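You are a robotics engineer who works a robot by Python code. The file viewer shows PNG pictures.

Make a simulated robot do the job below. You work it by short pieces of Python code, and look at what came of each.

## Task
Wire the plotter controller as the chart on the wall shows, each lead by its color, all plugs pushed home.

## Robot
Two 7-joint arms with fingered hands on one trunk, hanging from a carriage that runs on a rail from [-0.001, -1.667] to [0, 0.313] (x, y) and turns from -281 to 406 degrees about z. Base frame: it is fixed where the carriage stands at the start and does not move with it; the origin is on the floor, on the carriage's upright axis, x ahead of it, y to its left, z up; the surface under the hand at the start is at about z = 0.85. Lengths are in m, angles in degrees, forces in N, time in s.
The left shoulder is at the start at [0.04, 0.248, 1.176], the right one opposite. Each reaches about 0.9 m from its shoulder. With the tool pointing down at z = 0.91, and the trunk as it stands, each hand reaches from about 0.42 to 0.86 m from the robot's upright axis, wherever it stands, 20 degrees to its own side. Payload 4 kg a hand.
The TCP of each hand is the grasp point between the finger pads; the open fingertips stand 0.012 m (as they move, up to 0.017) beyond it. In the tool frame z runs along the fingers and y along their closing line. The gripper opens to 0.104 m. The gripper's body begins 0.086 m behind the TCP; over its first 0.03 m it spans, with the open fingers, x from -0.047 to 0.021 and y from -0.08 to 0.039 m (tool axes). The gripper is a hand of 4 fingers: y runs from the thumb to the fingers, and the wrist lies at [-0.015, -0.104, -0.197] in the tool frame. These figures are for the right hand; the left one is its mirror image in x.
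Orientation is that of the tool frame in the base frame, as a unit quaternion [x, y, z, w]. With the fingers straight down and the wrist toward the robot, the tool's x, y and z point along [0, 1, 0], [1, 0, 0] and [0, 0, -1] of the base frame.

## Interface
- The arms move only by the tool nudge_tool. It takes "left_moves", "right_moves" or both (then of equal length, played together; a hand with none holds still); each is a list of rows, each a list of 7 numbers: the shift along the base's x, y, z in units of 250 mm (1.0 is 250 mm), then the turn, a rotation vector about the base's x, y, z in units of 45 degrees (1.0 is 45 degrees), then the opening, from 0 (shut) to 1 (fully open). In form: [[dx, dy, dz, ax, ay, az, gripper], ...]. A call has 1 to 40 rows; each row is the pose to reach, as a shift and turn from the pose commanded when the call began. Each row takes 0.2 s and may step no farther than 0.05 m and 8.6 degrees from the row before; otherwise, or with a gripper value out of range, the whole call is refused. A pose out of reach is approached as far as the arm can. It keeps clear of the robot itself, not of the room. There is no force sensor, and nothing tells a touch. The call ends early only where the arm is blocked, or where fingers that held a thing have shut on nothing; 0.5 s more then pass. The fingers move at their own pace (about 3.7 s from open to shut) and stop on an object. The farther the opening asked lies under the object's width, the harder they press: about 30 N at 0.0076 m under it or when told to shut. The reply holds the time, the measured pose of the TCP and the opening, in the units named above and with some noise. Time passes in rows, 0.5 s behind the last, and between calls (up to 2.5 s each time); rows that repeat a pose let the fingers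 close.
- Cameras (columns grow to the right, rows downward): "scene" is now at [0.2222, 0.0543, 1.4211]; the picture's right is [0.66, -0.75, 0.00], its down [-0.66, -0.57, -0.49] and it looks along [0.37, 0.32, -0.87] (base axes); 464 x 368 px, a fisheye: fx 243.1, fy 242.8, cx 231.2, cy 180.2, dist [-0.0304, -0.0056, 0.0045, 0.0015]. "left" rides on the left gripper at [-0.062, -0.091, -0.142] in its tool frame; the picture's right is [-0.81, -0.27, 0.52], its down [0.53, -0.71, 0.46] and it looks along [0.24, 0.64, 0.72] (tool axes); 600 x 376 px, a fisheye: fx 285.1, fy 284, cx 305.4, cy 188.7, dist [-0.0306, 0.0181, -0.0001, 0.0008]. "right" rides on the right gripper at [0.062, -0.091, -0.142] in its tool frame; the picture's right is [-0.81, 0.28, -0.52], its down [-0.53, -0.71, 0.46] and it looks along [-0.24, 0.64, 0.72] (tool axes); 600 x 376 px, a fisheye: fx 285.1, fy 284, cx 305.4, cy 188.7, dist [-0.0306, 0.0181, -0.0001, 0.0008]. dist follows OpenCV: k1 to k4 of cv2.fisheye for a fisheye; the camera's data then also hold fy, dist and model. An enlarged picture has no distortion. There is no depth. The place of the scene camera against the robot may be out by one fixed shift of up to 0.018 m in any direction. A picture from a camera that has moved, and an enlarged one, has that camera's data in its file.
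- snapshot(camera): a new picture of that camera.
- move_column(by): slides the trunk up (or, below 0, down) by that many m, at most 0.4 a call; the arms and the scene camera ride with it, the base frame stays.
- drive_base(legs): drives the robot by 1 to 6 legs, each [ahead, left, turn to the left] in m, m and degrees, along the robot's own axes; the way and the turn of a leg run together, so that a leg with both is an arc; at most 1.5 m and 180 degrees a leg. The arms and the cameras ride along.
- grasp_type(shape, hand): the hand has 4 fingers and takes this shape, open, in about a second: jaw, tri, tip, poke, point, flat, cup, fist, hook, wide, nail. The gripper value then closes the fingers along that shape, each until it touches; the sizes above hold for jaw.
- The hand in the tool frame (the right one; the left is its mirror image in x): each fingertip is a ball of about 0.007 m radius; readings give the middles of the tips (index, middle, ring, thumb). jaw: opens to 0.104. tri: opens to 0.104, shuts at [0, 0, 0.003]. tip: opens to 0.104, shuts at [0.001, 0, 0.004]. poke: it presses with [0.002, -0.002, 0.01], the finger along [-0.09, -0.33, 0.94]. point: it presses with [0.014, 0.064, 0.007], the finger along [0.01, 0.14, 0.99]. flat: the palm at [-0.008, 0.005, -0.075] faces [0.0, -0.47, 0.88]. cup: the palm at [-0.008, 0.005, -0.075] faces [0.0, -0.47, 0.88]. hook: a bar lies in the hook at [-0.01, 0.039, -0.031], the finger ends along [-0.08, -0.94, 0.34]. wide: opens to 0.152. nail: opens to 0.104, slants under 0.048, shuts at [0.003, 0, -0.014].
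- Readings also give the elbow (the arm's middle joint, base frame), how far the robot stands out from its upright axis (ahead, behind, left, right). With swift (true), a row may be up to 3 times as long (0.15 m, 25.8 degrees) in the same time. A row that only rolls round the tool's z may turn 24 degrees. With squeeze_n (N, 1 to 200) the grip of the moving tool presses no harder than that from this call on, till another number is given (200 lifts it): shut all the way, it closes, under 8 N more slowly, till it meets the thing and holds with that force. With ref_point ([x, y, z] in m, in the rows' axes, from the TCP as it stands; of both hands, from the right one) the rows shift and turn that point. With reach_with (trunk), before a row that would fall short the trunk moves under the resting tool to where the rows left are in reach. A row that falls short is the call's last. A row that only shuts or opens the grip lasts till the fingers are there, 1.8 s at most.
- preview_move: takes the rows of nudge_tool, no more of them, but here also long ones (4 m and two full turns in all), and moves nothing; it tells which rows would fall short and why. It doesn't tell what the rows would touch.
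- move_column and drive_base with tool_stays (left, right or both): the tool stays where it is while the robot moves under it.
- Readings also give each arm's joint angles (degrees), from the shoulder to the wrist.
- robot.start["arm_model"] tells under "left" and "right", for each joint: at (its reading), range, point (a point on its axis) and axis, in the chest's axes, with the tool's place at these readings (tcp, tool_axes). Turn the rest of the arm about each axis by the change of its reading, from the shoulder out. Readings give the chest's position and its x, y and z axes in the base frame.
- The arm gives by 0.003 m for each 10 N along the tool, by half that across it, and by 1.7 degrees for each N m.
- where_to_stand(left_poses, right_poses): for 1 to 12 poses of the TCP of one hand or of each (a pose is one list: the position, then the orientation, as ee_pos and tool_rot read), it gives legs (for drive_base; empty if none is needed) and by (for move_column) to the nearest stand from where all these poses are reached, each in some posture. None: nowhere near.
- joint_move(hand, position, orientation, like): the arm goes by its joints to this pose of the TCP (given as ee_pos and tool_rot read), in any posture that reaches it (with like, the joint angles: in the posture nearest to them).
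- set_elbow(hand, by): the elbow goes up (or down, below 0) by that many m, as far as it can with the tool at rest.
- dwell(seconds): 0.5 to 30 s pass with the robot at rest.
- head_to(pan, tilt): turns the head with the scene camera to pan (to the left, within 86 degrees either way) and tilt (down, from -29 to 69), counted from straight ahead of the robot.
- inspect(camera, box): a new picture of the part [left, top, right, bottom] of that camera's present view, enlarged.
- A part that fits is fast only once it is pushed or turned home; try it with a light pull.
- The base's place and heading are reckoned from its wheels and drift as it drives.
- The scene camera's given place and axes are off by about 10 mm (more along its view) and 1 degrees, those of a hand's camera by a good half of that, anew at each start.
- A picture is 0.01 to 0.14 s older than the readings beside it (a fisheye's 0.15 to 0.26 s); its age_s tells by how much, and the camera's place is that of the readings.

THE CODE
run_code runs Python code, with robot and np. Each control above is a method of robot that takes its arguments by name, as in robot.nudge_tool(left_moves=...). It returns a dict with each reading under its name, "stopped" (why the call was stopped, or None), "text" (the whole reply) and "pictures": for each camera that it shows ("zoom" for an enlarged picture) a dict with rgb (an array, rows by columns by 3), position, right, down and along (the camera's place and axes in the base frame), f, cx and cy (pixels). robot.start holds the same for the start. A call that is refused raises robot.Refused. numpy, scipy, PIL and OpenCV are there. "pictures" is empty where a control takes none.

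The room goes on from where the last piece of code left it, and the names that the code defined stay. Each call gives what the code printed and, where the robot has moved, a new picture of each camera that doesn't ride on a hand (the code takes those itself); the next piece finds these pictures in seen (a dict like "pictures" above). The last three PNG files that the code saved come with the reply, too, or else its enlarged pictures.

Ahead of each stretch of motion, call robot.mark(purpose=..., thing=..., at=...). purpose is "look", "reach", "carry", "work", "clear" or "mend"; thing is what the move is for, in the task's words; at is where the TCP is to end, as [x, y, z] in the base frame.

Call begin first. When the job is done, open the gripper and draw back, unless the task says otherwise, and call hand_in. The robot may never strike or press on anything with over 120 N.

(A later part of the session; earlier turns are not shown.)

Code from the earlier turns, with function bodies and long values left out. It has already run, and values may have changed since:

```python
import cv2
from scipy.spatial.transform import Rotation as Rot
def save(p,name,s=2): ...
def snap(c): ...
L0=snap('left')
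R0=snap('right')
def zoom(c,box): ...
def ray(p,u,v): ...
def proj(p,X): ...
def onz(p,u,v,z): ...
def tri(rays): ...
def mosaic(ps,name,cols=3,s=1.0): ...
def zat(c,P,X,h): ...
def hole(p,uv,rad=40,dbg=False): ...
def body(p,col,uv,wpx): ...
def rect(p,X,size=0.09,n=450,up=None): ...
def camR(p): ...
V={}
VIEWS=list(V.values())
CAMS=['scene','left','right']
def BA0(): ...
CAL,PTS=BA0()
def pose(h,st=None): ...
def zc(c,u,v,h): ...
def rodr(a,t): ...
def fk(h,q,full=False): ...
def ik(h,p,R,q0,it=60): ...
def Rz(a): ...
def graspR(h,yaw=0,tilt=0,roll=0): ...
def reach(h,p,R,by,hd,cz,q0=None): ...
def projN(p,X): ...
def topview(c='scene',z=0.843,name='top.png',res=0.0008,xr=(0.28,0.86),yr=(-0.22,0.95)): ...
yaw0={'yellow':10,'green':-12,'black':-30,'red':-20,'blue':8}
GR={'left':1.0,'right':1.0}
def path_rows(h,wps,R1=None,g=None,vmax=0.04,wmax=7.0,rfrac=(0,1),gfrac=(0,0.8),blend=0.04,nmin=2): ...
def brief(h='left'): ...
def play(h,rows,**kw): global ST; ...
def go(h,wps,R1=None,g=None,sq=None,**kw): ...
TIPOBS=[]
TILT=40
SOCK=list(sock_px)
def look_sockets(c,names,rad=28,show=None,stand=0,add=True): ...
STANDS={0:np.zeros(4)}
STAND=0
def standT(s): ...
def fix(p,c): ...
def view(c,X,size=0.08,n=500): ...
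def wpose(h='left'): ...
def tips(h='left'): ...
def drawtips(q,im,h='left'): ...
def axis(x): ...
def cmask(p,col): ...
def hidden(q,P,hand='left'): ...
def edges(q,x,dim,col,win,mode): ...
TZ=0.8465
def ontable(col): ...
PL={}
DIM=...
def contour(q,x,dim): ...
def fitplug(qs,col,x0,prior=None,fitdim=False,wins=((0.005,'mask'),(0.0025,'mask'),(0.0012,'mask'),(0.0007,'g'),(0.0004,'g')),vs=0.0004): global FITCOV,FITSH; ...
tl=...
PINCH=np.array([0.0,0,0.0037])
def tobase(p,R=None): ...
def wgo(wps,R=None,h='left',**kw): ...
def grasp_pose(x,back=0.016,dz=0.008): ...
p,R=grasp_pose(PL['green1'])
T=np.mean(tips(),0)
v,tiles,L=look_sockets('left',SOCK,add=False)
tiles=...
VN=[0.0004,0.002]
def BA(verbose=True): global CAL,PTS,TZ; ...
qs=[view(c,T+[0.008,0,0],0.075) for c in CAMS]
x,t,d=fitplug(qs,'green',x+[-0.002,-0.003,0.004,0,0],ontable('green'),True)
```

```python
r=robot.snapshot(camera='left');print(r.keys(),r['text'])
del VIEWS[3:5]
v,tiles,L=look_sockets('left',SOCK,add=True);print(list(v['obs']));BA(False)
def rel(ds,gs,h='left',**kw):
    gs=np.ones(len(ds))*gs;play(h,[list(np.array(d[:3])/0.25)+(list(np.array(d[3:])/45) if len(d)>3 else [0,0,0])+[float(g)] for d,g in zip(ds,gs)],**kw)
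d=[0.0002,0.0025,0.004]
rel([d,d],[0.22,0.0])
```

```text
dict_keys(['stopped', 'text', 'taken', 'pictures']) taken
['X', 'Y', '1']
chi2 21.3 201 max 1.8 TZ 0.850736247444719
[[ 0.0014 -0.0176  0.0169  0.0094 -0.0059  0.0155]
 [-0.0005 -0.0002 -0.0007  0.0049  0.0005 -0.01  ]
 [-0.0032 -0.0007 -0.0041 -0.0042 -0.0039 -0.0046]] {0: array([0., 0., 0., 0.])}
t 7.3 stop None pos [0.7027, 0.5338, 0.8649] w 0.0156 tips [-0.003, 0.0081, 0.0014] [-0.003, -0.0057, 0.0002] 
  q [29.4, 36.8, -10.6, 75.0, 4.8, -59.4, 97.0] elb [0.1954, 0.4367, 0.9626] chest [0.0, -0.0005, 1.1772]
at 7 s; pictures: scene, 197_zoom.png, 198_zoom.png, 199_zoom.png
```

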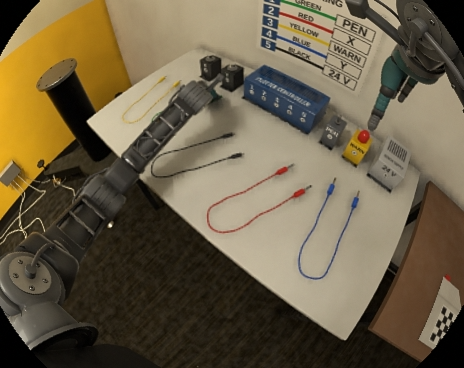

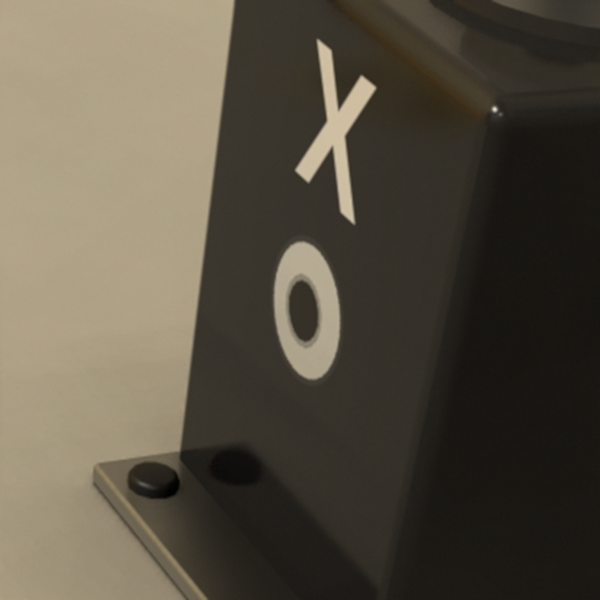

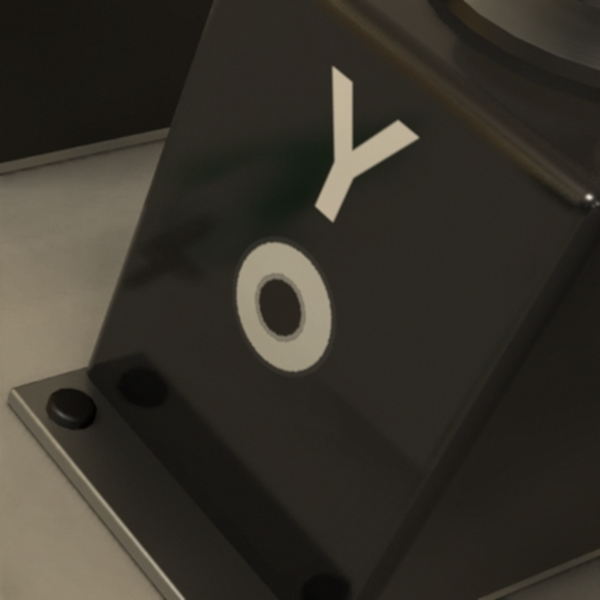

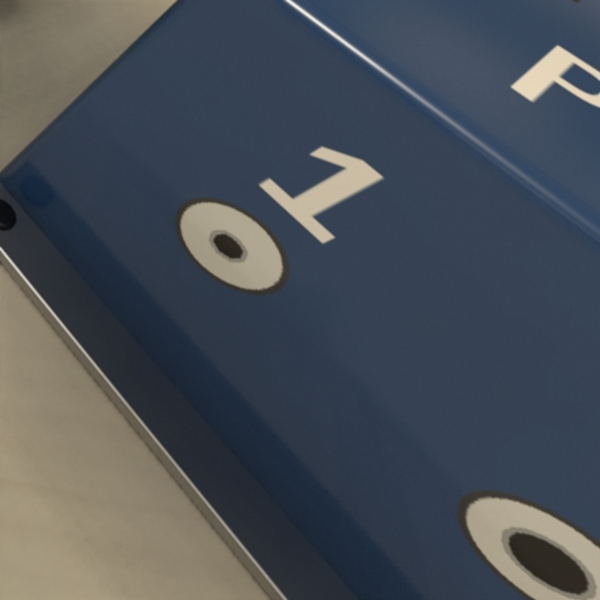

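```python
T=np.mean(tips(),0);print(tips());qs=[view(c,T+[0.008,0,0],0.075) for c in CAMS]
x,t,d=fitplug(qs,'green',x,lambda x:[(x[2]-TZ-0.0063)/0.001])
mosaic([drawtips(q,i) for q,i in zip(qs,t)],'m.png')
```

```text
[array([0.7075, 0.541 , 0.8658]), array([0.7038, 0.5277, 0.8667])]
green front [0.7216 0.5324 0.8556] yaw,pitch [-12.3   0. ] sd [0.5 0.5 0.6] [0.4 0.5] edges [44, 43, 45] shift mm [[-0.42, 0.02], [0.2, 0.18], [0.2, 0.03]] 
m.png tile 500 500
at 7 s; pictures: m.png
```

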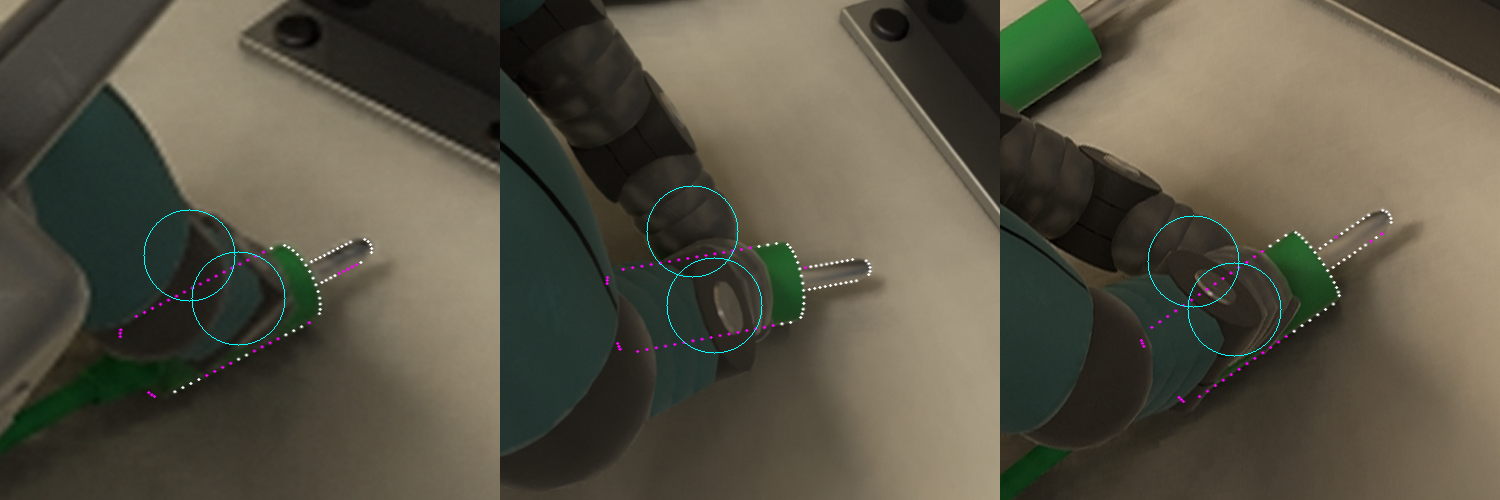

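```python
PL['green1']=x
robot.mark(purpose='mend',thing='green lead, first plug',at=[0.70,0.535,0.90])
go('left',[[0.70,0.534,0.90]],graspR('left',-12,8),g=0.3,vmax=0.02,rfrac=(0.1,1))
ST=robot.drive_base(legs=[[0,0.11,0],[0,0,-45]],tool_stays='left');print(ST['text'])
```

```text
t 9.9 stop None pos [0.6992, 0.534, 0.8965] w 0.0272 tips [0.0, 0.0216, 0.0047] [0.0002, -0.0228, 0.0027] 
  q [55.4, 30.9, -22.9, 52.5, 3.3, -85.3, 75.4] elb [0.2906, 0.4068, 1.0408] chest [-0.0003, -0.0008, 1.1772]
time_s: 19.1
left_ee_pos: [0.6967, 0.5385, 0.8946]
left_tool_rot: [0.101, 0.993, -0.009, 0.069]
left_grip_width: 0.0272
left_shape: tip
left_fingertips: [[0.0, 0.0216, 0.0047], [0.0078, -0.0034, -0.0465], [0.0252, -0.0066, -0.0549], [0.0002, -0.0228, 0.0027]]
left_joint angles: [-29.5, 43.0, 58.9, 101.1, 13.6, -101.9, 82.7]
left_elbow: [0.306, 0.4966, 0.9753]
right_ee_pos: [0.4616, -0.2626, 1.1998]
right_tool_rot: [0.922, 0.387, 0.001, 0.0]
right_grip_width: 0.1036
right_shape: jaw
right_fingertips: [[0.0063, 0.0582, 0.0027], [-0.0116, 0.0587, 0.004], [-0.0282, 0.0591, 0.0001], [0.0003, -0.0592, 0.0016]]
right_joint angles: [105.9, 6.8, -75.3, 73.7, -113.5, 95.0, -116.8]
right_elbow: [0.0681, -0.3194, 1.2722]
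trunk travel left (down, up): [-0.297, 0.466]
robot x, y, heading: [0.0046, 0.1143, -44.8]
stands out: [0.667, 0.13, 0.836, 0.331]
chest position: [-0.0005, 0.1111, 1.1747]
chest axes: [[0.7134, -0.7008, -0.0002], [0.7008, 0.7134, 0.0], [0.0001, -0.0002, 1.0]]
head pan, tilt: [41.1, 60.4]
at 19 s; pictures: scene
```

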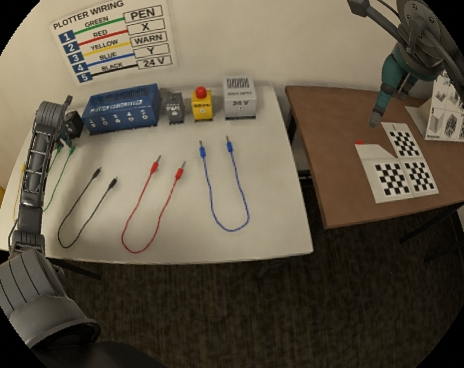

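```python
robot.mark(purpose='look',thing='leads and sockets',at=ST['left_ee_pos'])
ST=robot.head_to(pan=76,tilt=50)
robot.mark(purpose='reach',thing='green lead, first plug',at=[0.705,0.536,0.845])
ST=robot.grasp_type(shape='nail',hand='left');GR['left']=1.0;print(ST['text'])
```

```text
time_s: 21.5
left_ee_pos: [0.697, 0.538, 0.8946]
left_tool_rot: [0.101, 0.993, -0.009, 0.069]
left_grip_width: 0.0942
left_shape: nail
left_fingertips: [[0.0004, 0.0533, 0.0044], [0.0078, -0.0034, -0.0465], [0.0252, -0.0066, -0.0549], [0.0005, -0.0589, 0.0022]]
left_joint angles: [-29.4, 43.0, 58.8, 101.1, 13.6, -101.9, 82.7]
left_elbow: [0.306, 0.4966, 0.9753]
right_ee_pos: [0.4617, -0.2629, 1.1998]
right_tool_rot: [0.922, 0.387, 0.001, 0.0]
right_grip_width: 0.1036
right_shape: jaw
right_fingertips: [[0.0063, 0.0582, 0.0027], [-0.0116, 0.0587, 0.004], [-0.0282, 0.0591, 0.0001], [0.0003, -0.0592, 0.0016]]
right_joint angles: [105.9, 6.8, -75.4, 73.7, -113.5, 95.0, -116.8]
right_elbow: [0.0681, -0.3194, 1.2722]
trunk travel left (down, up): [-0.297, 0.466]
robot x, y, heading: [0.0047, 0.1143, -44.8]
stands out: [0.667, 0.13, 0.85, 0.332]
chest position: [-0.0003, 0.1109, 1.1747]
chest axes: [[0.7133, -0.7008, 0.0], [0.7008, 0.7133, 0.0], [0.0, 0.0, 1.0]]
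head pan, tilt: [76.0, 50.1]
at 21 s; pictures: scene
```

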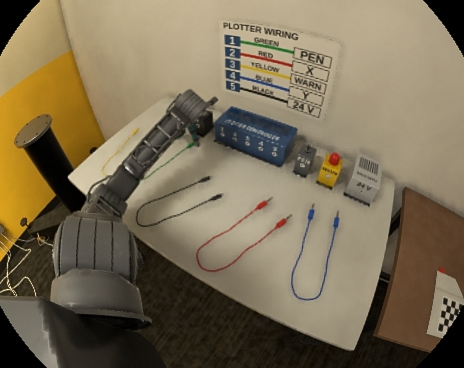

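```python
for v in VIEWS:
    if v['cam']=='scene': v['cam']='scene0'
TIPOBS=[(('scene0' if t[0]=='scene' else t[0]),)+tuple(t[1:]) for t in TIPOBS]
CAL['scene0']=CAL['scene'].copy();BC=['scene0','left','right','scene']
VN=[0.0004,0.001]
def BA(verbose=False):
    global CAL,PTS,TZ,VNOISE
    names=sorted({n for v in VIEWS for n in v['obs']});sts=sorted({v['stand'] for v in VIEWS}-{0});nV=len(VIEWS);i0=6*len(BC)
    i1=i0+3*len(names);i2=i1+4*len(sts);ix={n:i for i,n in enumerate(names)}
    VD=[(np.array([ix[n] for n in v['obs']],int),np.array(list(v['obs'].values())).reshape(-1,3),np.array([0.0015 if n[:-1] in DIM else 0.0003 for n in v['obs']])) for v in VIEWS]
    pl=[n for n in names if n[:-1] in DIM]
    def f(x):
        res=[];P=x[i0:i1].reshape(-1,3);Sd=dict(zip(sts,x[i1:i2].reshape(-1,4)));Sd[0]=np.zeros(4);N=x[i2:].reshape(-1,6);SS={k:standT(e) for k,e in Sd.items()}
        for i,c in enumerate(BC):
            e=x[6*i:6*i+6];sc=c[0]=='s';res+=[e[:3]/(0.012 if sc else 0.004),e[3:]/np.radians(0.7 if sc else 0.4)]
        res+=[(x[3:6]-x[21:24])/0.002,(x[0:3]-x[18:21])/0.005]
        for s in sts: res.append(Sd[s]/[0.01,0.01,0.0003,0.02])
        for v,nz,(ii,dd,ss) in zip(VIEWS,N,VD):
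            e=x[6*BC.index(v['cam']):][:6]+nz;Rs,ts=SS[v['stand']];R=Rs@v['R']@cv2.Rodrigues(e[3:])[0];o=Rs@(v['pos']+v['R']@e[:3])+ts
            q=(P[ii]-o)@R;res+=[nz[:3]/VN[0],nz[3:]/VN[1],((q/np.linalg.norm(q,axis=1)[:,None]-dd)/ss[:,None]).ravel()]
        for c,o,R,X,d in TIPOBS:
            e=x[6*BC.index(c):][:6];q=(R@cv2.Rodrigues(e[3:])[0]).T@(X-o-R@e[:3]);res.append((q-d*np.linalg.norm(q))/0.002)
        zs=np.array([P[ix[n]][2]-DIM[n[:-1]][0] for n in pl]);res.append((zs-zs.mean())/0.0007);res.append([(zs.mean()-0.8503)/0.001])
        zs=np.array([P[ix[n]][2] for n in SOCK]);res.append((zs-zs.mean())/0.0001)
        return np.concatenate(res)
    x=np.r_[np.ravel([CAL[c] for c in BC]),np.ravel([PTS[n] for n in names]),np.ravel([STANDS.get(s,np.zeros(4)) for s in sts]),np.zeros(6*nV)]
    for it in range(2):
        r=f(x);J=np.stack([(f(x+1e-6*e)-r)/1e-6 for e in np.eye(len(x))],1);dx=np.zeros(len(x))
        for k in range(12):
            w=1/np.sqrt(1+((r+J@dx)/2.5)**2) if k else np.ones(len(r));Hs=J.T@(J*w[:,None]);dx=-np.linalg.solve(Hs,J.T@(w*r))
        x=x+dx
    r=f(x);sd=np.sqrt(np.diag(np.linalg.inv(Hs)))
    CAL=dict(zip(BC,x[:i0].reshape(-1,6)));PTS=dict(zip(names,x[i0:i1].reshape(-1,3)));STANDS.update(dict(zip(sts,x[i1:i2].reshape(-1,4))));VNOISE=x[i2:].reshape(-1,6)
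    TZ=np.mean([PTS[n][2]-DIM[n[:-1]][0] for n in pl])
    print('chi2',(r**2).sum().round(1),len(r)-len(x),'max',np.abs(r).max().round(1),'TZ',round(TZ,4),'stand',STANDS[STAND],'sock1',PTS['1'])
    if verbose: print(x[:i0].reshape(-1,6));print(sd[:i0].reshape(-1,6));print('view noise',VNOISE)
STAND=1;STANDS[1]=np.zeros(4)
v1,t1,L=look_sockets('left',SOCK,rad=40,stand=1);v2,t2,S=look_sockets('scene',SOCK,rad=45,stand=1)
mosaic(t1+t2,'m.png',cols=6);save(L,'l.png',1.5);print(S['position']);BA(True)
```

```text
m.png tile 250 250
[0.1977 0.0498 1.4368]
chi2 37.2 243 max 1.6 TZ 0.8508 stand [-0.0006  0.0013  0.0003 -0.0009] sock1 [0.7753 0.4427 0.8908]
[[ 0.001  -0.0178  0.0169  0.0086 -0.0064  0.0169]
 [-0.0018 -0.0006 -0.0011  0.0035  0.0025 -0.0089]
 [-0.0034 -0.001  -0.0042 -0.0066 -0.0053 -0.0045]
 [ 0.0007 -0.0151  0.0173  0.0085 -0.0066  0.0167]]
[[0.0019 0.0017 0.0015 0.0027 0.0025 0.0023]
 [0.0008 0.0008 0.001  0.0017 0.0018 0.0019]
 [0.0012 0.0015 0.0012 0.0038 0.0024 0.0019]
 [0.0025 0.0025 0.0017 0.0032 0.0028 0.0024]]
view noise [[ 0.     -0.0001  0.      0.0003  0.0001  0.0001]
 [ 0.0002 -0.     -0.0002  0.0006  0.0005  0.0005]
 [-0.0001 -0.0001 -0.      0.0001 -0.0001  0.0001]
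 [ 0.      0.      0.     -0.0002  0.0001  0.0002]
 [-0.      0.0001 -0.0001 -0.0003 -0.0001 -0.0001]
 [-0.      0.0003  0.0006 -0.0006 -0.0007 -0.0006]
 [-0.0002 -0.0002 -0.0004  0.      0.0002 -0.0001]
 [-0.      0.      0.      0.     -0.0001  0.    ]]
at 22 s; pictures: m.png, l.png
```

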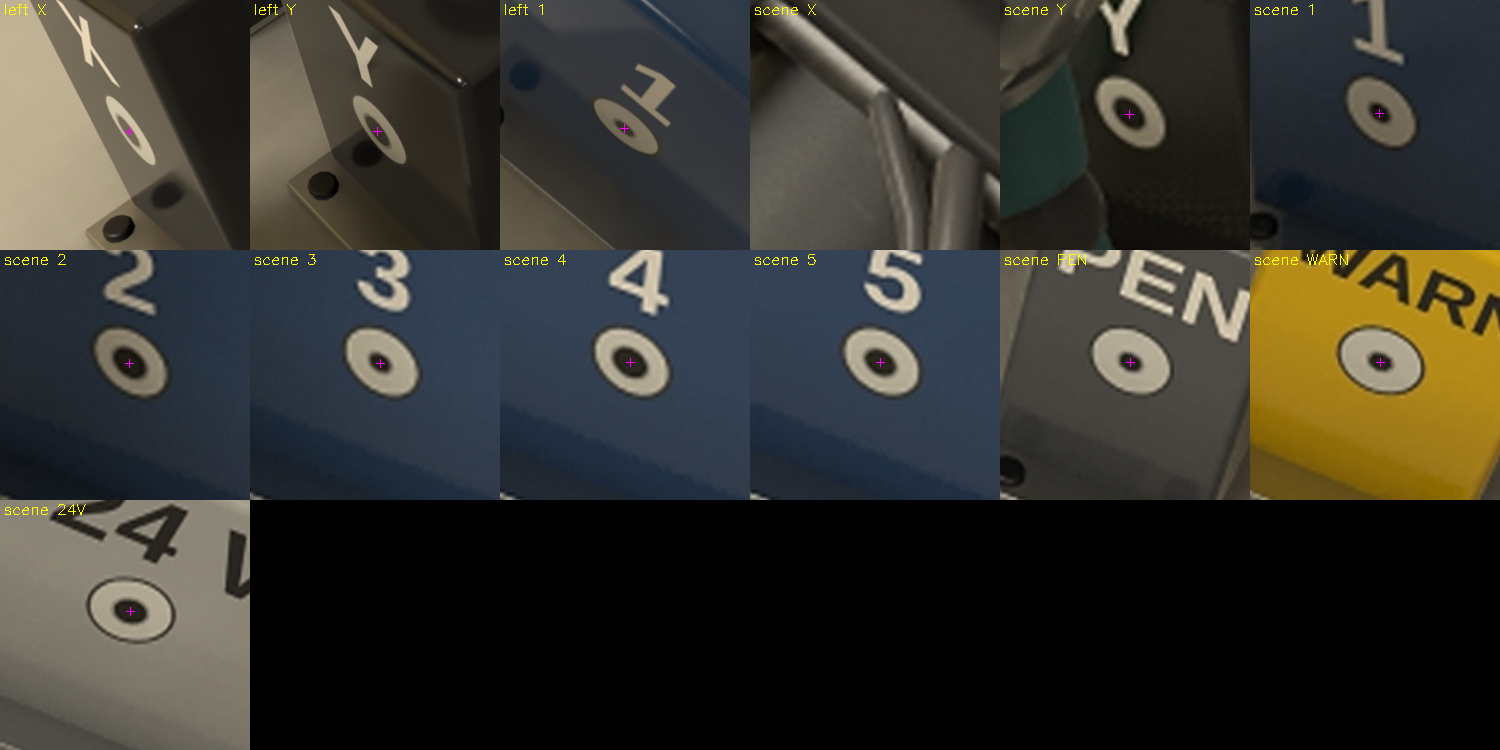

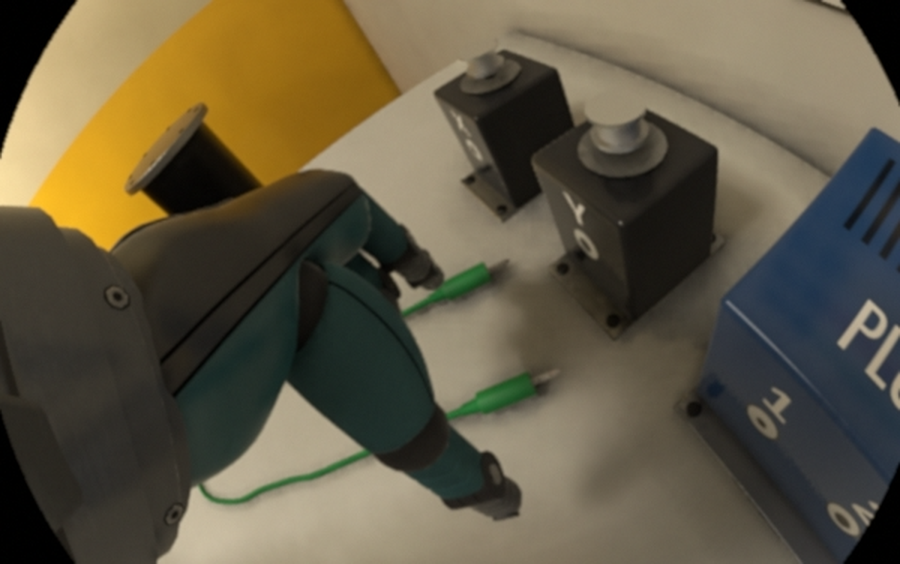

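```python
tl=[]
PL['green1'],t,d=fitplug([view(c,PL['green1'][:3],0.075,450) for c in ('left','scene')],'green',PL['green1'],ontable('green'),True);tl+=t;print(d*1000)
yw=np.radians(-12.5);x0=np.r_[PTS['green0']+0.015*axis([0,0,0,yw,0]),yw,0]
PL['green0'],t,d=fitplug([view(c,x0[:3],0.075,450) for c in ('left',)],'green',x0,ontable('green'),True);tl+=t;print(d*1000)
mosaic(tl,'m.png')
TILT=0;PINCH=np.array([-0.003,0,-0.014])
p,R=grasp_pose(PL['green1'],back=0.019);print(p)
wgo([[p[0],p[1],0.868]],R,g=0.24,vmax=0.006,gfrac=(0,0.3),nmin=10)
```

```text
green front [0.7176 0.5298 0.8569] yaw,pitch [-14.6  -0.1] sd [0.4 0.5 0.4] [0.2 0.4] edges [74, 36] shift mm [[0.02, 0.05], [0.01, -0.02]] [0.0063 0.0274 0.0017 0.0138]
[ 6.3033 27.4274  1.6993 13.8472]
green front [0.7354 0.603  0.8571] yaw,pitch [-12.5  -0.1] sd [0.4 0.7 0.5] [0.5 0.5] edges [68] shift mm [[-0.01, 0.0]] [0.0063 0.0278 0.0017 0.0144]
[ 6.3254 27.8178  1.7267 14.3905]
m.png tile 450 450
[0.6963 0.5354 0.8448]
t 27.5 stop None pos [0.6965, 0.5356, 0.8705] w 0.0239 tips [-0.0022, 0.0195, -0.0126] [-0.002, -0.0202, -0.0147] 
  q [-29.0, 45.7, 54.0, 96.1, 14.4, -102.7, 79.6] elb [0.3158, 0.5003, 0.9857] chest [-0.0003, 0.111, 1.1747]
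at 28 s; pictures: scene, m.png
```

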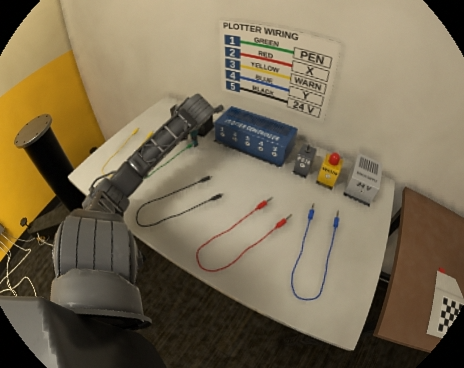

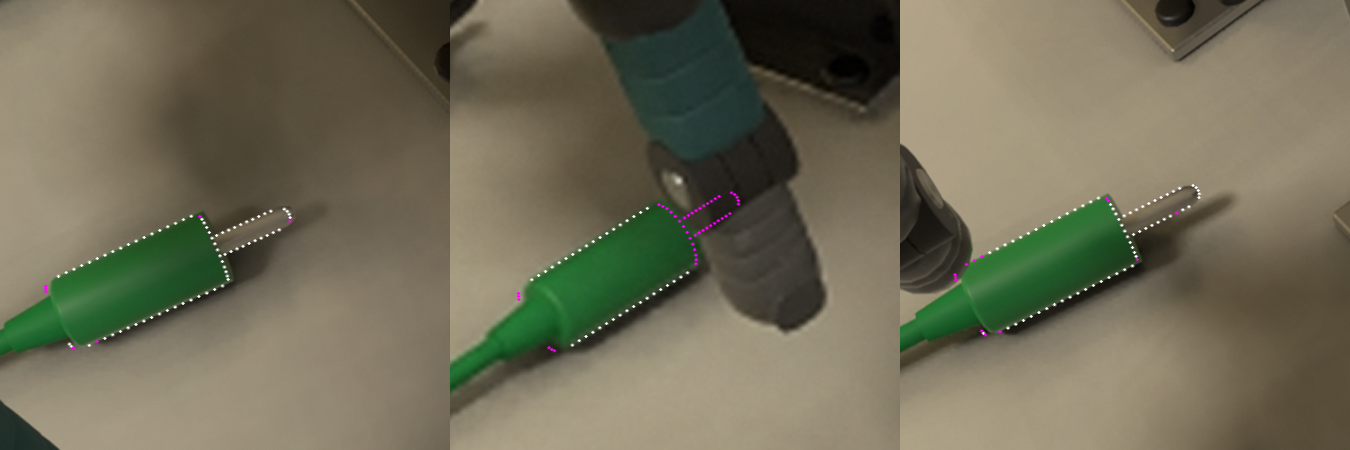

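```python
T=np.mean(tips(),0);print(tips());qs=[view(c,T+[0.005,0,0],0.09,700) for c in ('left','scene')]
mosaic([drawtips(q,q['rgb'].copy()) for q in qs],'m.png')
print(robot.preview_move(left_moves=[[0,0,0,0,0,0,GR['left']]])['text'])
```

```text
[array([0.7034, 0.5546, 0.8834]), array([0.6931, 0.5163, 0.8855])]
m.png tile 700 700
every row is in reach
left fingertips at the last pose, as now bent (base frame): [[0.702, 0.553, 0.882], [0.686, 0.534, 0.916], [0.67, 0.535, 0.924], [0.693, 0.515, 0.883]]
at 28 s; pictures: scene, m.png
```

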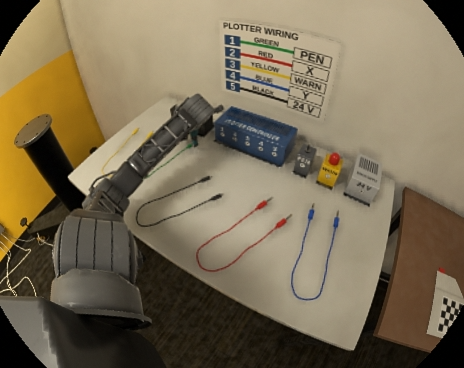

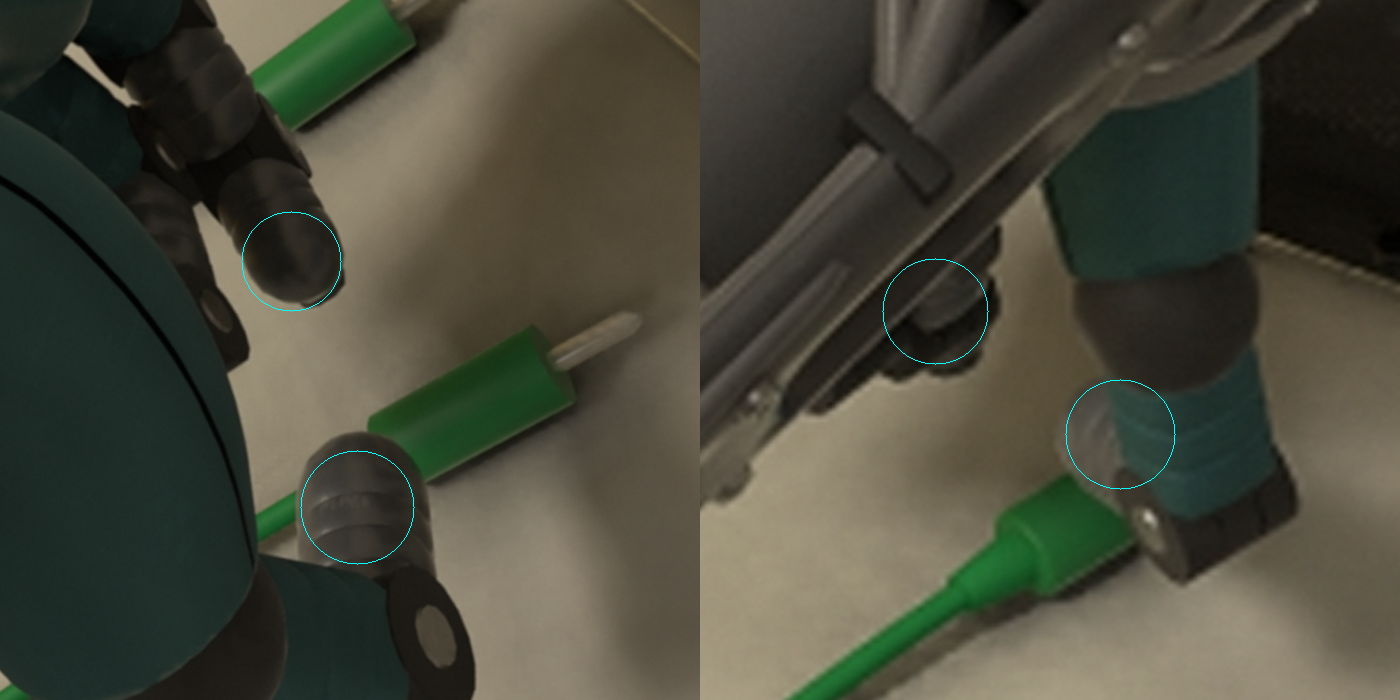

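```python
_p,_R=np.array(robot.start['left_ee_pos']),Rot.from_quat(robot.start['left_tool_rot']).as_matrix()
MOUNT={'left':(_R.T@(L0['position']-_p),_R.T@camR(L0))}
_p,_R=np.array(robot.start['right_ee_pos']),Rot.from_quat(robot.start['right_tool_rot']).as_matrix()
MOUNT['right']=(_R.T@(R0['position']-_p),_R.T@camR(R0))
def sync():
    """settled TCP pose, read from the hand camera's data"""
    global ST
    ST=dict(ST)
    for h in ('left','right'):
        P=snap(h);R=camR(P)@MOUNT[h][1].T;ST[h+'_ee_pos']=P['position']-R@MOUNT[h][0];ST[h+'_tool_rot']=Rot.from_matrix(R).as_quat()
sync();print(ST['left_ee_pos'])
PINCH=np.array([-0.0025,0.001,-0.014])
def grasp_pose(x,back=0.019):
    R=graspR('left',np.degrees(x[3]),TILT);c=x[:3]-back*axis(x);c[2]=0.8585;return c-R@PINCH,R
p,R=grasp_pose(PL['green1']);print(p)
pb,Rb=tobase(p,R);rows=path_rows('left',[pb],Rb,vmax=0.008,nmin=4);rows+=[rows[-1][:6]+[0.0]]
play('left',rows,squeeze_n=5)
```

```text
[0.6979 0.5352 0.8688]
[0.6965 0.5343 0.8445]
t 30.3 stop None pos [0.6936, 0.5328, 0.8433] w 0.0075 tips [-0.0044, 0.0094, -0.0135] [-0.002, -0.0122, -0.0149] 
  q [-28.4, 44.5, 51.4, 94.7, 13.3, -100.7, 80.7] elb [0.311, 0.4906, 0.9773] chest [-0.0004, 0.1109, 1.1747]
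at 30 s; pictures: scene
```

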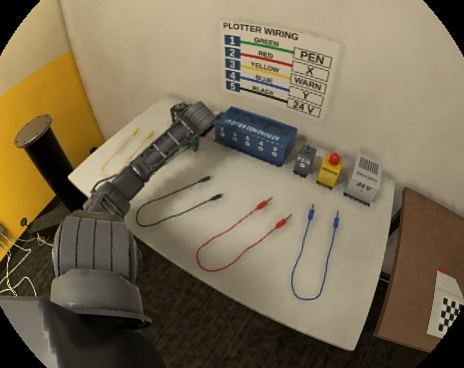

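```python
sync();T=np.mean(tips(),0);print(ST['left_ee_pos'],tips());qs=[view(c,T+[0.005,0,0],0.08,700) for c in ('left','scene')]
x,t,d=fitplug(qs,'green',PL['green1'])
mosaic([drawtips(q,i) for q,i in zip(qs,t)],'m.png')
print(robot.preview_move(left_moves=[[0,0,0,0,0,0,GR['left']]])['text'])
```

```text
[0.6951 0.5317 0.8439] [array([0.7017, 0.5403, 0.8577]), array([0.6938, 0.52  , 0.859 ])]
green front [0.716  0.5254 0.8576] yaw,pitch [-11.7  -7.4] sd [0.4 0.5 0.6] [1.5 2.2] edges [51, 2] shift mm [[-0.27, -0.33], [0.2, 0.37]] 
m.png tile 700 700
every row is in reach
left fingertips at the last pose, as now bent (base frame): [[0.701, 0.541, 0.858], [0.686, 0.531, 0.896], [0.669, 0.533, 0.904], [0.693, 0.52, 0.859]]
at 30 s; pictures: scene, m.png
```

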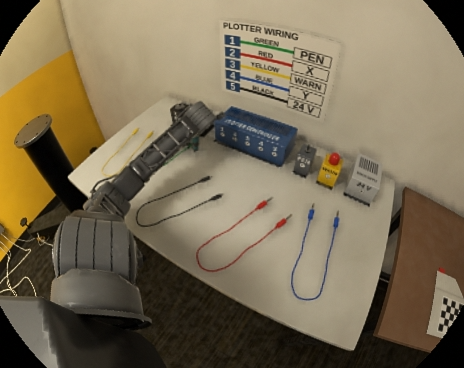

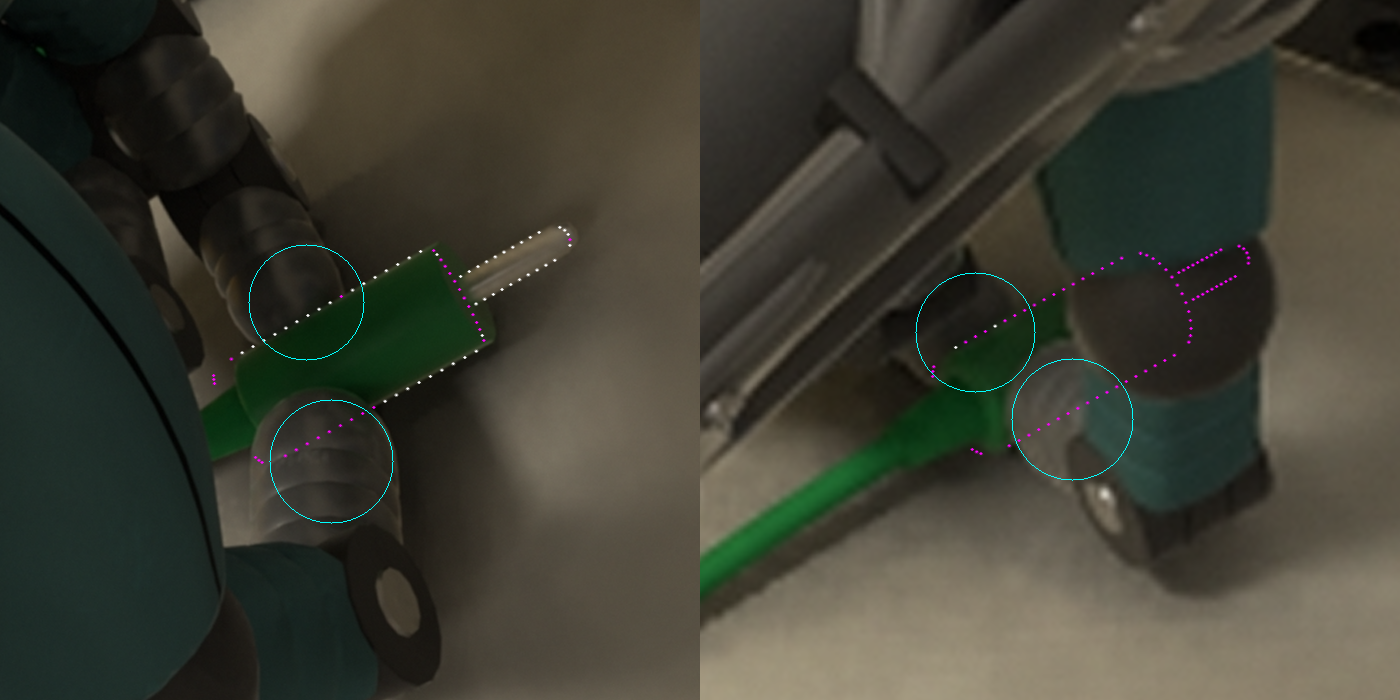

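```python
import re
def cmd_from_preview():
    t=robot.preview_move(left_moves=[[0,0,0,0,0,0,GR['left']]])['text'];F=np.array(eval(t[t.index('[['):t.index(']]')+2]));R=pose('left')[1]
    return (F-np.array(ST['left_fingertips'])@R.T).mean(0)
CMD={'left':[cmd_from_preview(),Rb.copy()],'right':list(pose('right'))};print(CMD['left'][0],Rot.from_matrix(pose('left')[1]@Rb.T).as_rotvec(degrees=True))
def play(h,rows,**kw):
    global ST
    ST=robot.nudge_tool(**{h+'_moves':rows},**kw);GR[h]=rows[-1][6];r=np.array(rows[-1])
    CMD[h]=[CMD[h][0]+r[:3]*0.25,Rot.from_rotvec(r[3:6]*45,degrees=True).as_matrix()@CMD[h][1]];brief(h)
    if ST['stopped']: print(ST['text'])
robot.mark(purpose='carry',thing='green lead, first plug to controller socket 1',at=[0.735,0.443,0.877])
rel([[0,0,z] for z in (0.005,0.013,0.021,0.028,0.032)],0.0)
```

```text
[0.6943 0.533  0.8443] [ 0.1699  0.355  -0.2321]
t 31.7 stop None pos [0.6941, 0.533, 0.8759] w 0.0074 tips [-0.0044, 0.0094, -0.0135] [-0.002, -0.0122, -0.0149] 
  q [-29.2, 46.3, 54.3, 96.6, 14.8, -104.2, 79.2] elb [0.3186, 0.4988, 0.9852] chest [-0.0004, 0.1109, 1.1749]
at 32 s; pictures: scene
```

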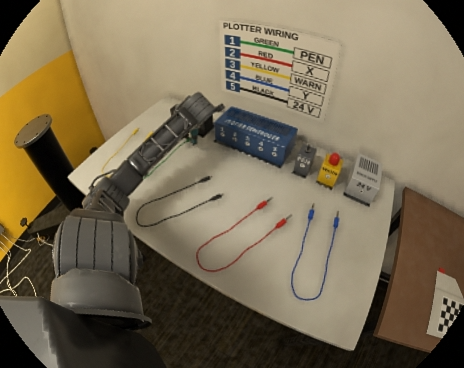

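```python
sync();T=np.mean(tips(),0);print(ST['left_ee_pos'],CMD['left'][0],cmd_from_preview(),tips());qs=[view(c,T+[0.005,0,0],0.08,700) for c in ('left','scene')]
x0=np.r_[x[:3]+[0.001,0,0.032],x[3],0]
x,t,d=fitplug(qs,'green',x0)
mosaic([drawtips(q,i) for q,i in zip(qs,t)],'m.png')
```

```text
[0.6952 0.531  0.8755] [0.6943 0.533  0.8763] [0.6944 0.5329 0.8761] [array([0.7018, 0.5397, 0.8892]), array([0.694 , 0.5194, 0.8906])]
green front [0.7167 0.5295 0.882 ] yaw,pitch [ -2.4 -21.2] sd [0.4 0.4 0.4] [0.5 0.6] edges [62, 8] shift mm [[-0.08, -0.33], [-0.03, 0.43]] 
m.png tile 700 700
at 32 s; pictures: scene, m.png
```

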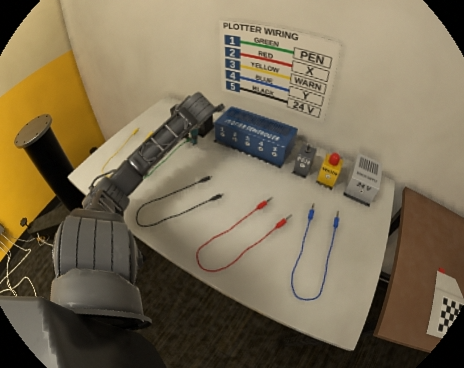

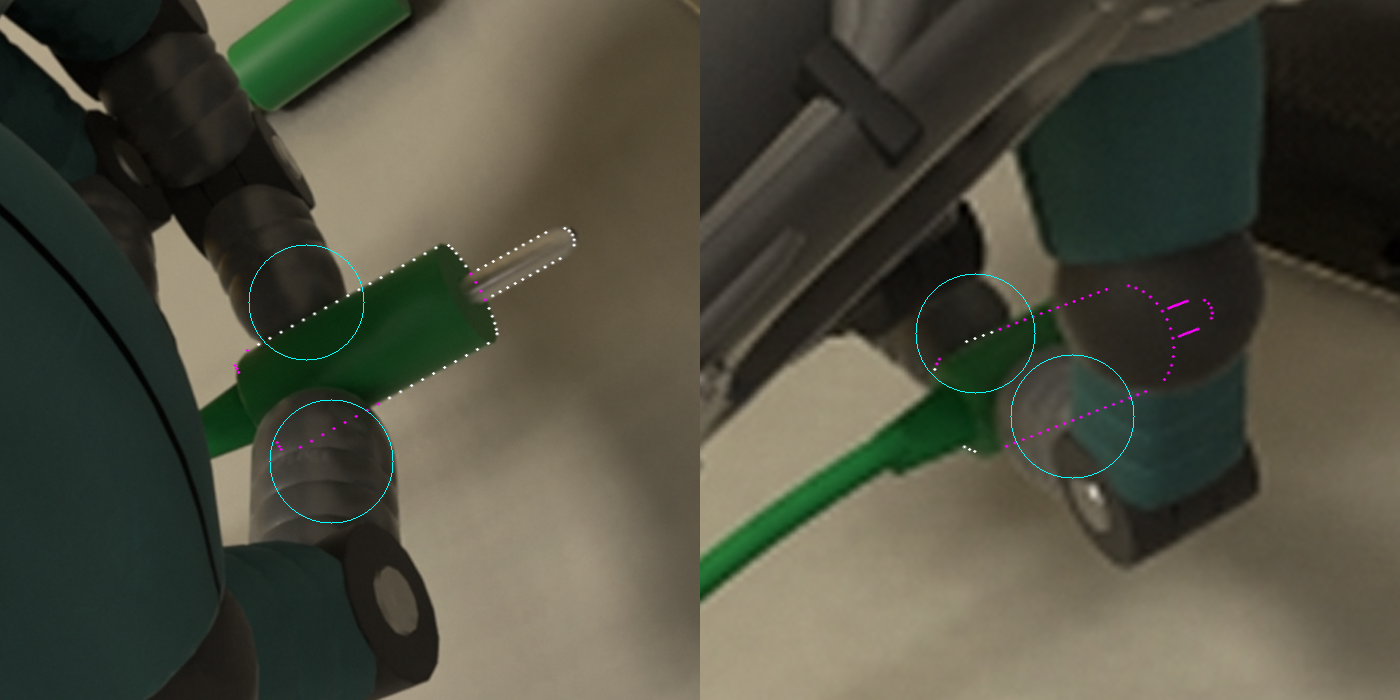

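```python
Mx=np.diag([-1,1,1.]);Ml=MOUNT['left'][1];Mr=Mx@MOUNT['right'][1]@Mx;print(Rot.from_matrix(Ml@Mr.T).as_rotvec(degrees=True));Mm=Rot.from_matrix([Ml,Mr]).mean().as_matrix();print(Ml.T,Mr.T)
MOUNT={'left':(np.array([-0.062,-0.091,-0.142]),Mm),'right':(np.array([0.062,-0.091,-0.142]),Mx@Mm@Mx)}
def truepose(P,h):
    R=camR(P)@MOUNT[h][1].T;return P['position']-R@MOUNT[h][0],R
new=[]
for t,(h,j) in zip(TIPOBS,[('right',0),('right',3),('left',0),('left',3),('left',0),('left',3),('right',3)]):
    p,R=truepose({'left':L0,'right':R0}[h],h);new.append((t[0],t[1],t[2],p+R@np.array(robot.start[h+'_fingertips'][j]),t[4]))
TIPOBS=new
v1,t1,L=look_sockets('left',SOCK,rad=20,stand=1,add=False);mosaic(t1,'n.png',cols=6)
VN=[0.0002,0.0005];BA(True);print({k:PTS[k] for k in SOCK})
sync();print(ST['left_ee_pos'],Rot.from_matrix(pose('left')[1]@CMD['left'][1].T).as_rotvec(degrees=True))
print([snap('left')['position'] for i in range(3)])
T=np.mean(tips(),0);qs=[view('left',T+[0.01,0,0],0.06,700),view('scene',T,0.07,700)]
x0=np.r_[T+0.019*axis([0,0,0,-0.25,0])-[0,0,0.001],-0.25,0.03]
x,t,d=fitplug(qs[:1],'green',x0,lambda x:[(x[4])/0.03],wins=((0.003,'mask'),(0.001,'mask'),(0.0006,'g')))
x,t,d=fitplug(qs[:1],'green',x,wins=((0.0006,'g'),(0.0003,'g')))
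x,t,d=fitplug(qs,'green',x,wins=((0.0012,'g'),(0.0006,'g'),(0.0003,'g')))
br=lambda im,g=0.6:(255*(im/255.)**g).astype(np.uint8)
mosaic([br(i) for q,i in zip(qs,t)],'m.png');print(tips())
```

```text
[ 0.0418  0.1541 -0.2308]
[[-0.8103 -0.2719  0.5191]
 [ 0.5308 -0.7158  0.4537]
 [ 0.2482  0.6432  0.7244]] [[-0.8106 -0.2747  0.5171]
 [ 0.5324 -0.7134  0.4557]
 [ 0.2437  0.6447  0.7246]]
n.png tile 250 250
chi2 54.6 243 max 2.6 TZ 0.8515 stand [-0.0008  0.0012  0.0008 -0.0008] sock1 [0.7755 0.4431 0.8917]
[[ 0.0034 -0.0192  0.0169  0.0082 -0.0089  0.0158]
 [-0.002  -0.0014 -0.0012  0.0032  0.002  -0.0098]
 [-0.0027 -0.0021 -0.0035 -0.006  -0.0072 -0.0056]
 [ 0.0027 -0.0164  0.0183  0.0081 -0.0091  0.0157]]
[[0.0018 0.0017 0.0014 0.0024 0.0023 0.0021]
 [0.0007 0.0007 0.001  0.0014 0.0015 0.0017]
 [0.0012 0.0015 0.0011 0.0036 0.0022 0.0017]
 [0.0022 0.0023 0.0015 0.003  0.0026 0.0021]]
view noise [[-0.     -0.0001  0.      0.0003 -0.     -0.    ]
 [ 0.0001 -0.     -0.0001  0.0002  0.0003  0.0002]
 [-0.     -0.0001  0.      0.0002 -0.      0.0001]
 [-0.      0.      0.     -0.0003 -0.      0.    ]
 [-0.      0.0001 -0.     -0.0002 -0.     -0.0001]
 [ 0.      0.0002  0.0003 -0.0004 -0.0002 -0.0002]
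 [-0.0001 -0.0001 -0.0002  0.0001 -0.     -0.0001]
 [-0.      0.      0.      0.     -0.      0.    ]]
{'X': array([0.7762, 0.6636, 0.8917]), 'Y': array([0.7757, 0.5532, 0.8917]), '1': array([0.7755, 0.4431, 0.8917]), '2': array([0.7755, 0.3932, 0.8917]), '3': array([0.7754, 0.3433, 0.8917]), '4': array([0.7753, 0.2935, 0.8917]), '5': array([0.7753, 0.2436, 0.8917]), 'PEN': array([0.7751, 0.1439, 0.8917]), 'WARN': array([0.775 , 0.0544, 0.8917]), '24V': array([ 0.7748, -0.0649,  0.8917])}
[0.6955 0.5337 0.8754] [ 0.0331  0.4482 -0.1546]
[array([0.7334, 0.4298, 1.017 ]), array([0.7334, 0.4298, 1.017 ]), array([0.7334, 0.4298, 1.017 ])]
green front [0.717  0.5278 0.8864] yaw,pitch [-17.6   0.9] sd [0.4 0.5 0.5] [0.7 1. ] edges [50] shift mm [[0.03, -0.01]] 
green front [0.717  0.5271 0.8874] yaw,pitch [-18.    1.2] sd [0.4 0.5 0.5] [0.6 0.9] edges [59] shift mm [[0.02, -0.02]] 
green front [0.7171 0.5273 0.8876] yaw,pitch [-18.1   1.2] sd [0.4 0.4 0.5] [0.6 0.9] edges [59, 3] shift mm [[0.15, 0.16], [-0.1, -0.18]] 
m.png tile 700 700
[array([0.7019, 0.5422, 0.8896]), array([0.694 , 0.5219, 0.891 ])]
at 32 s; pictures: n.png, m.png
```

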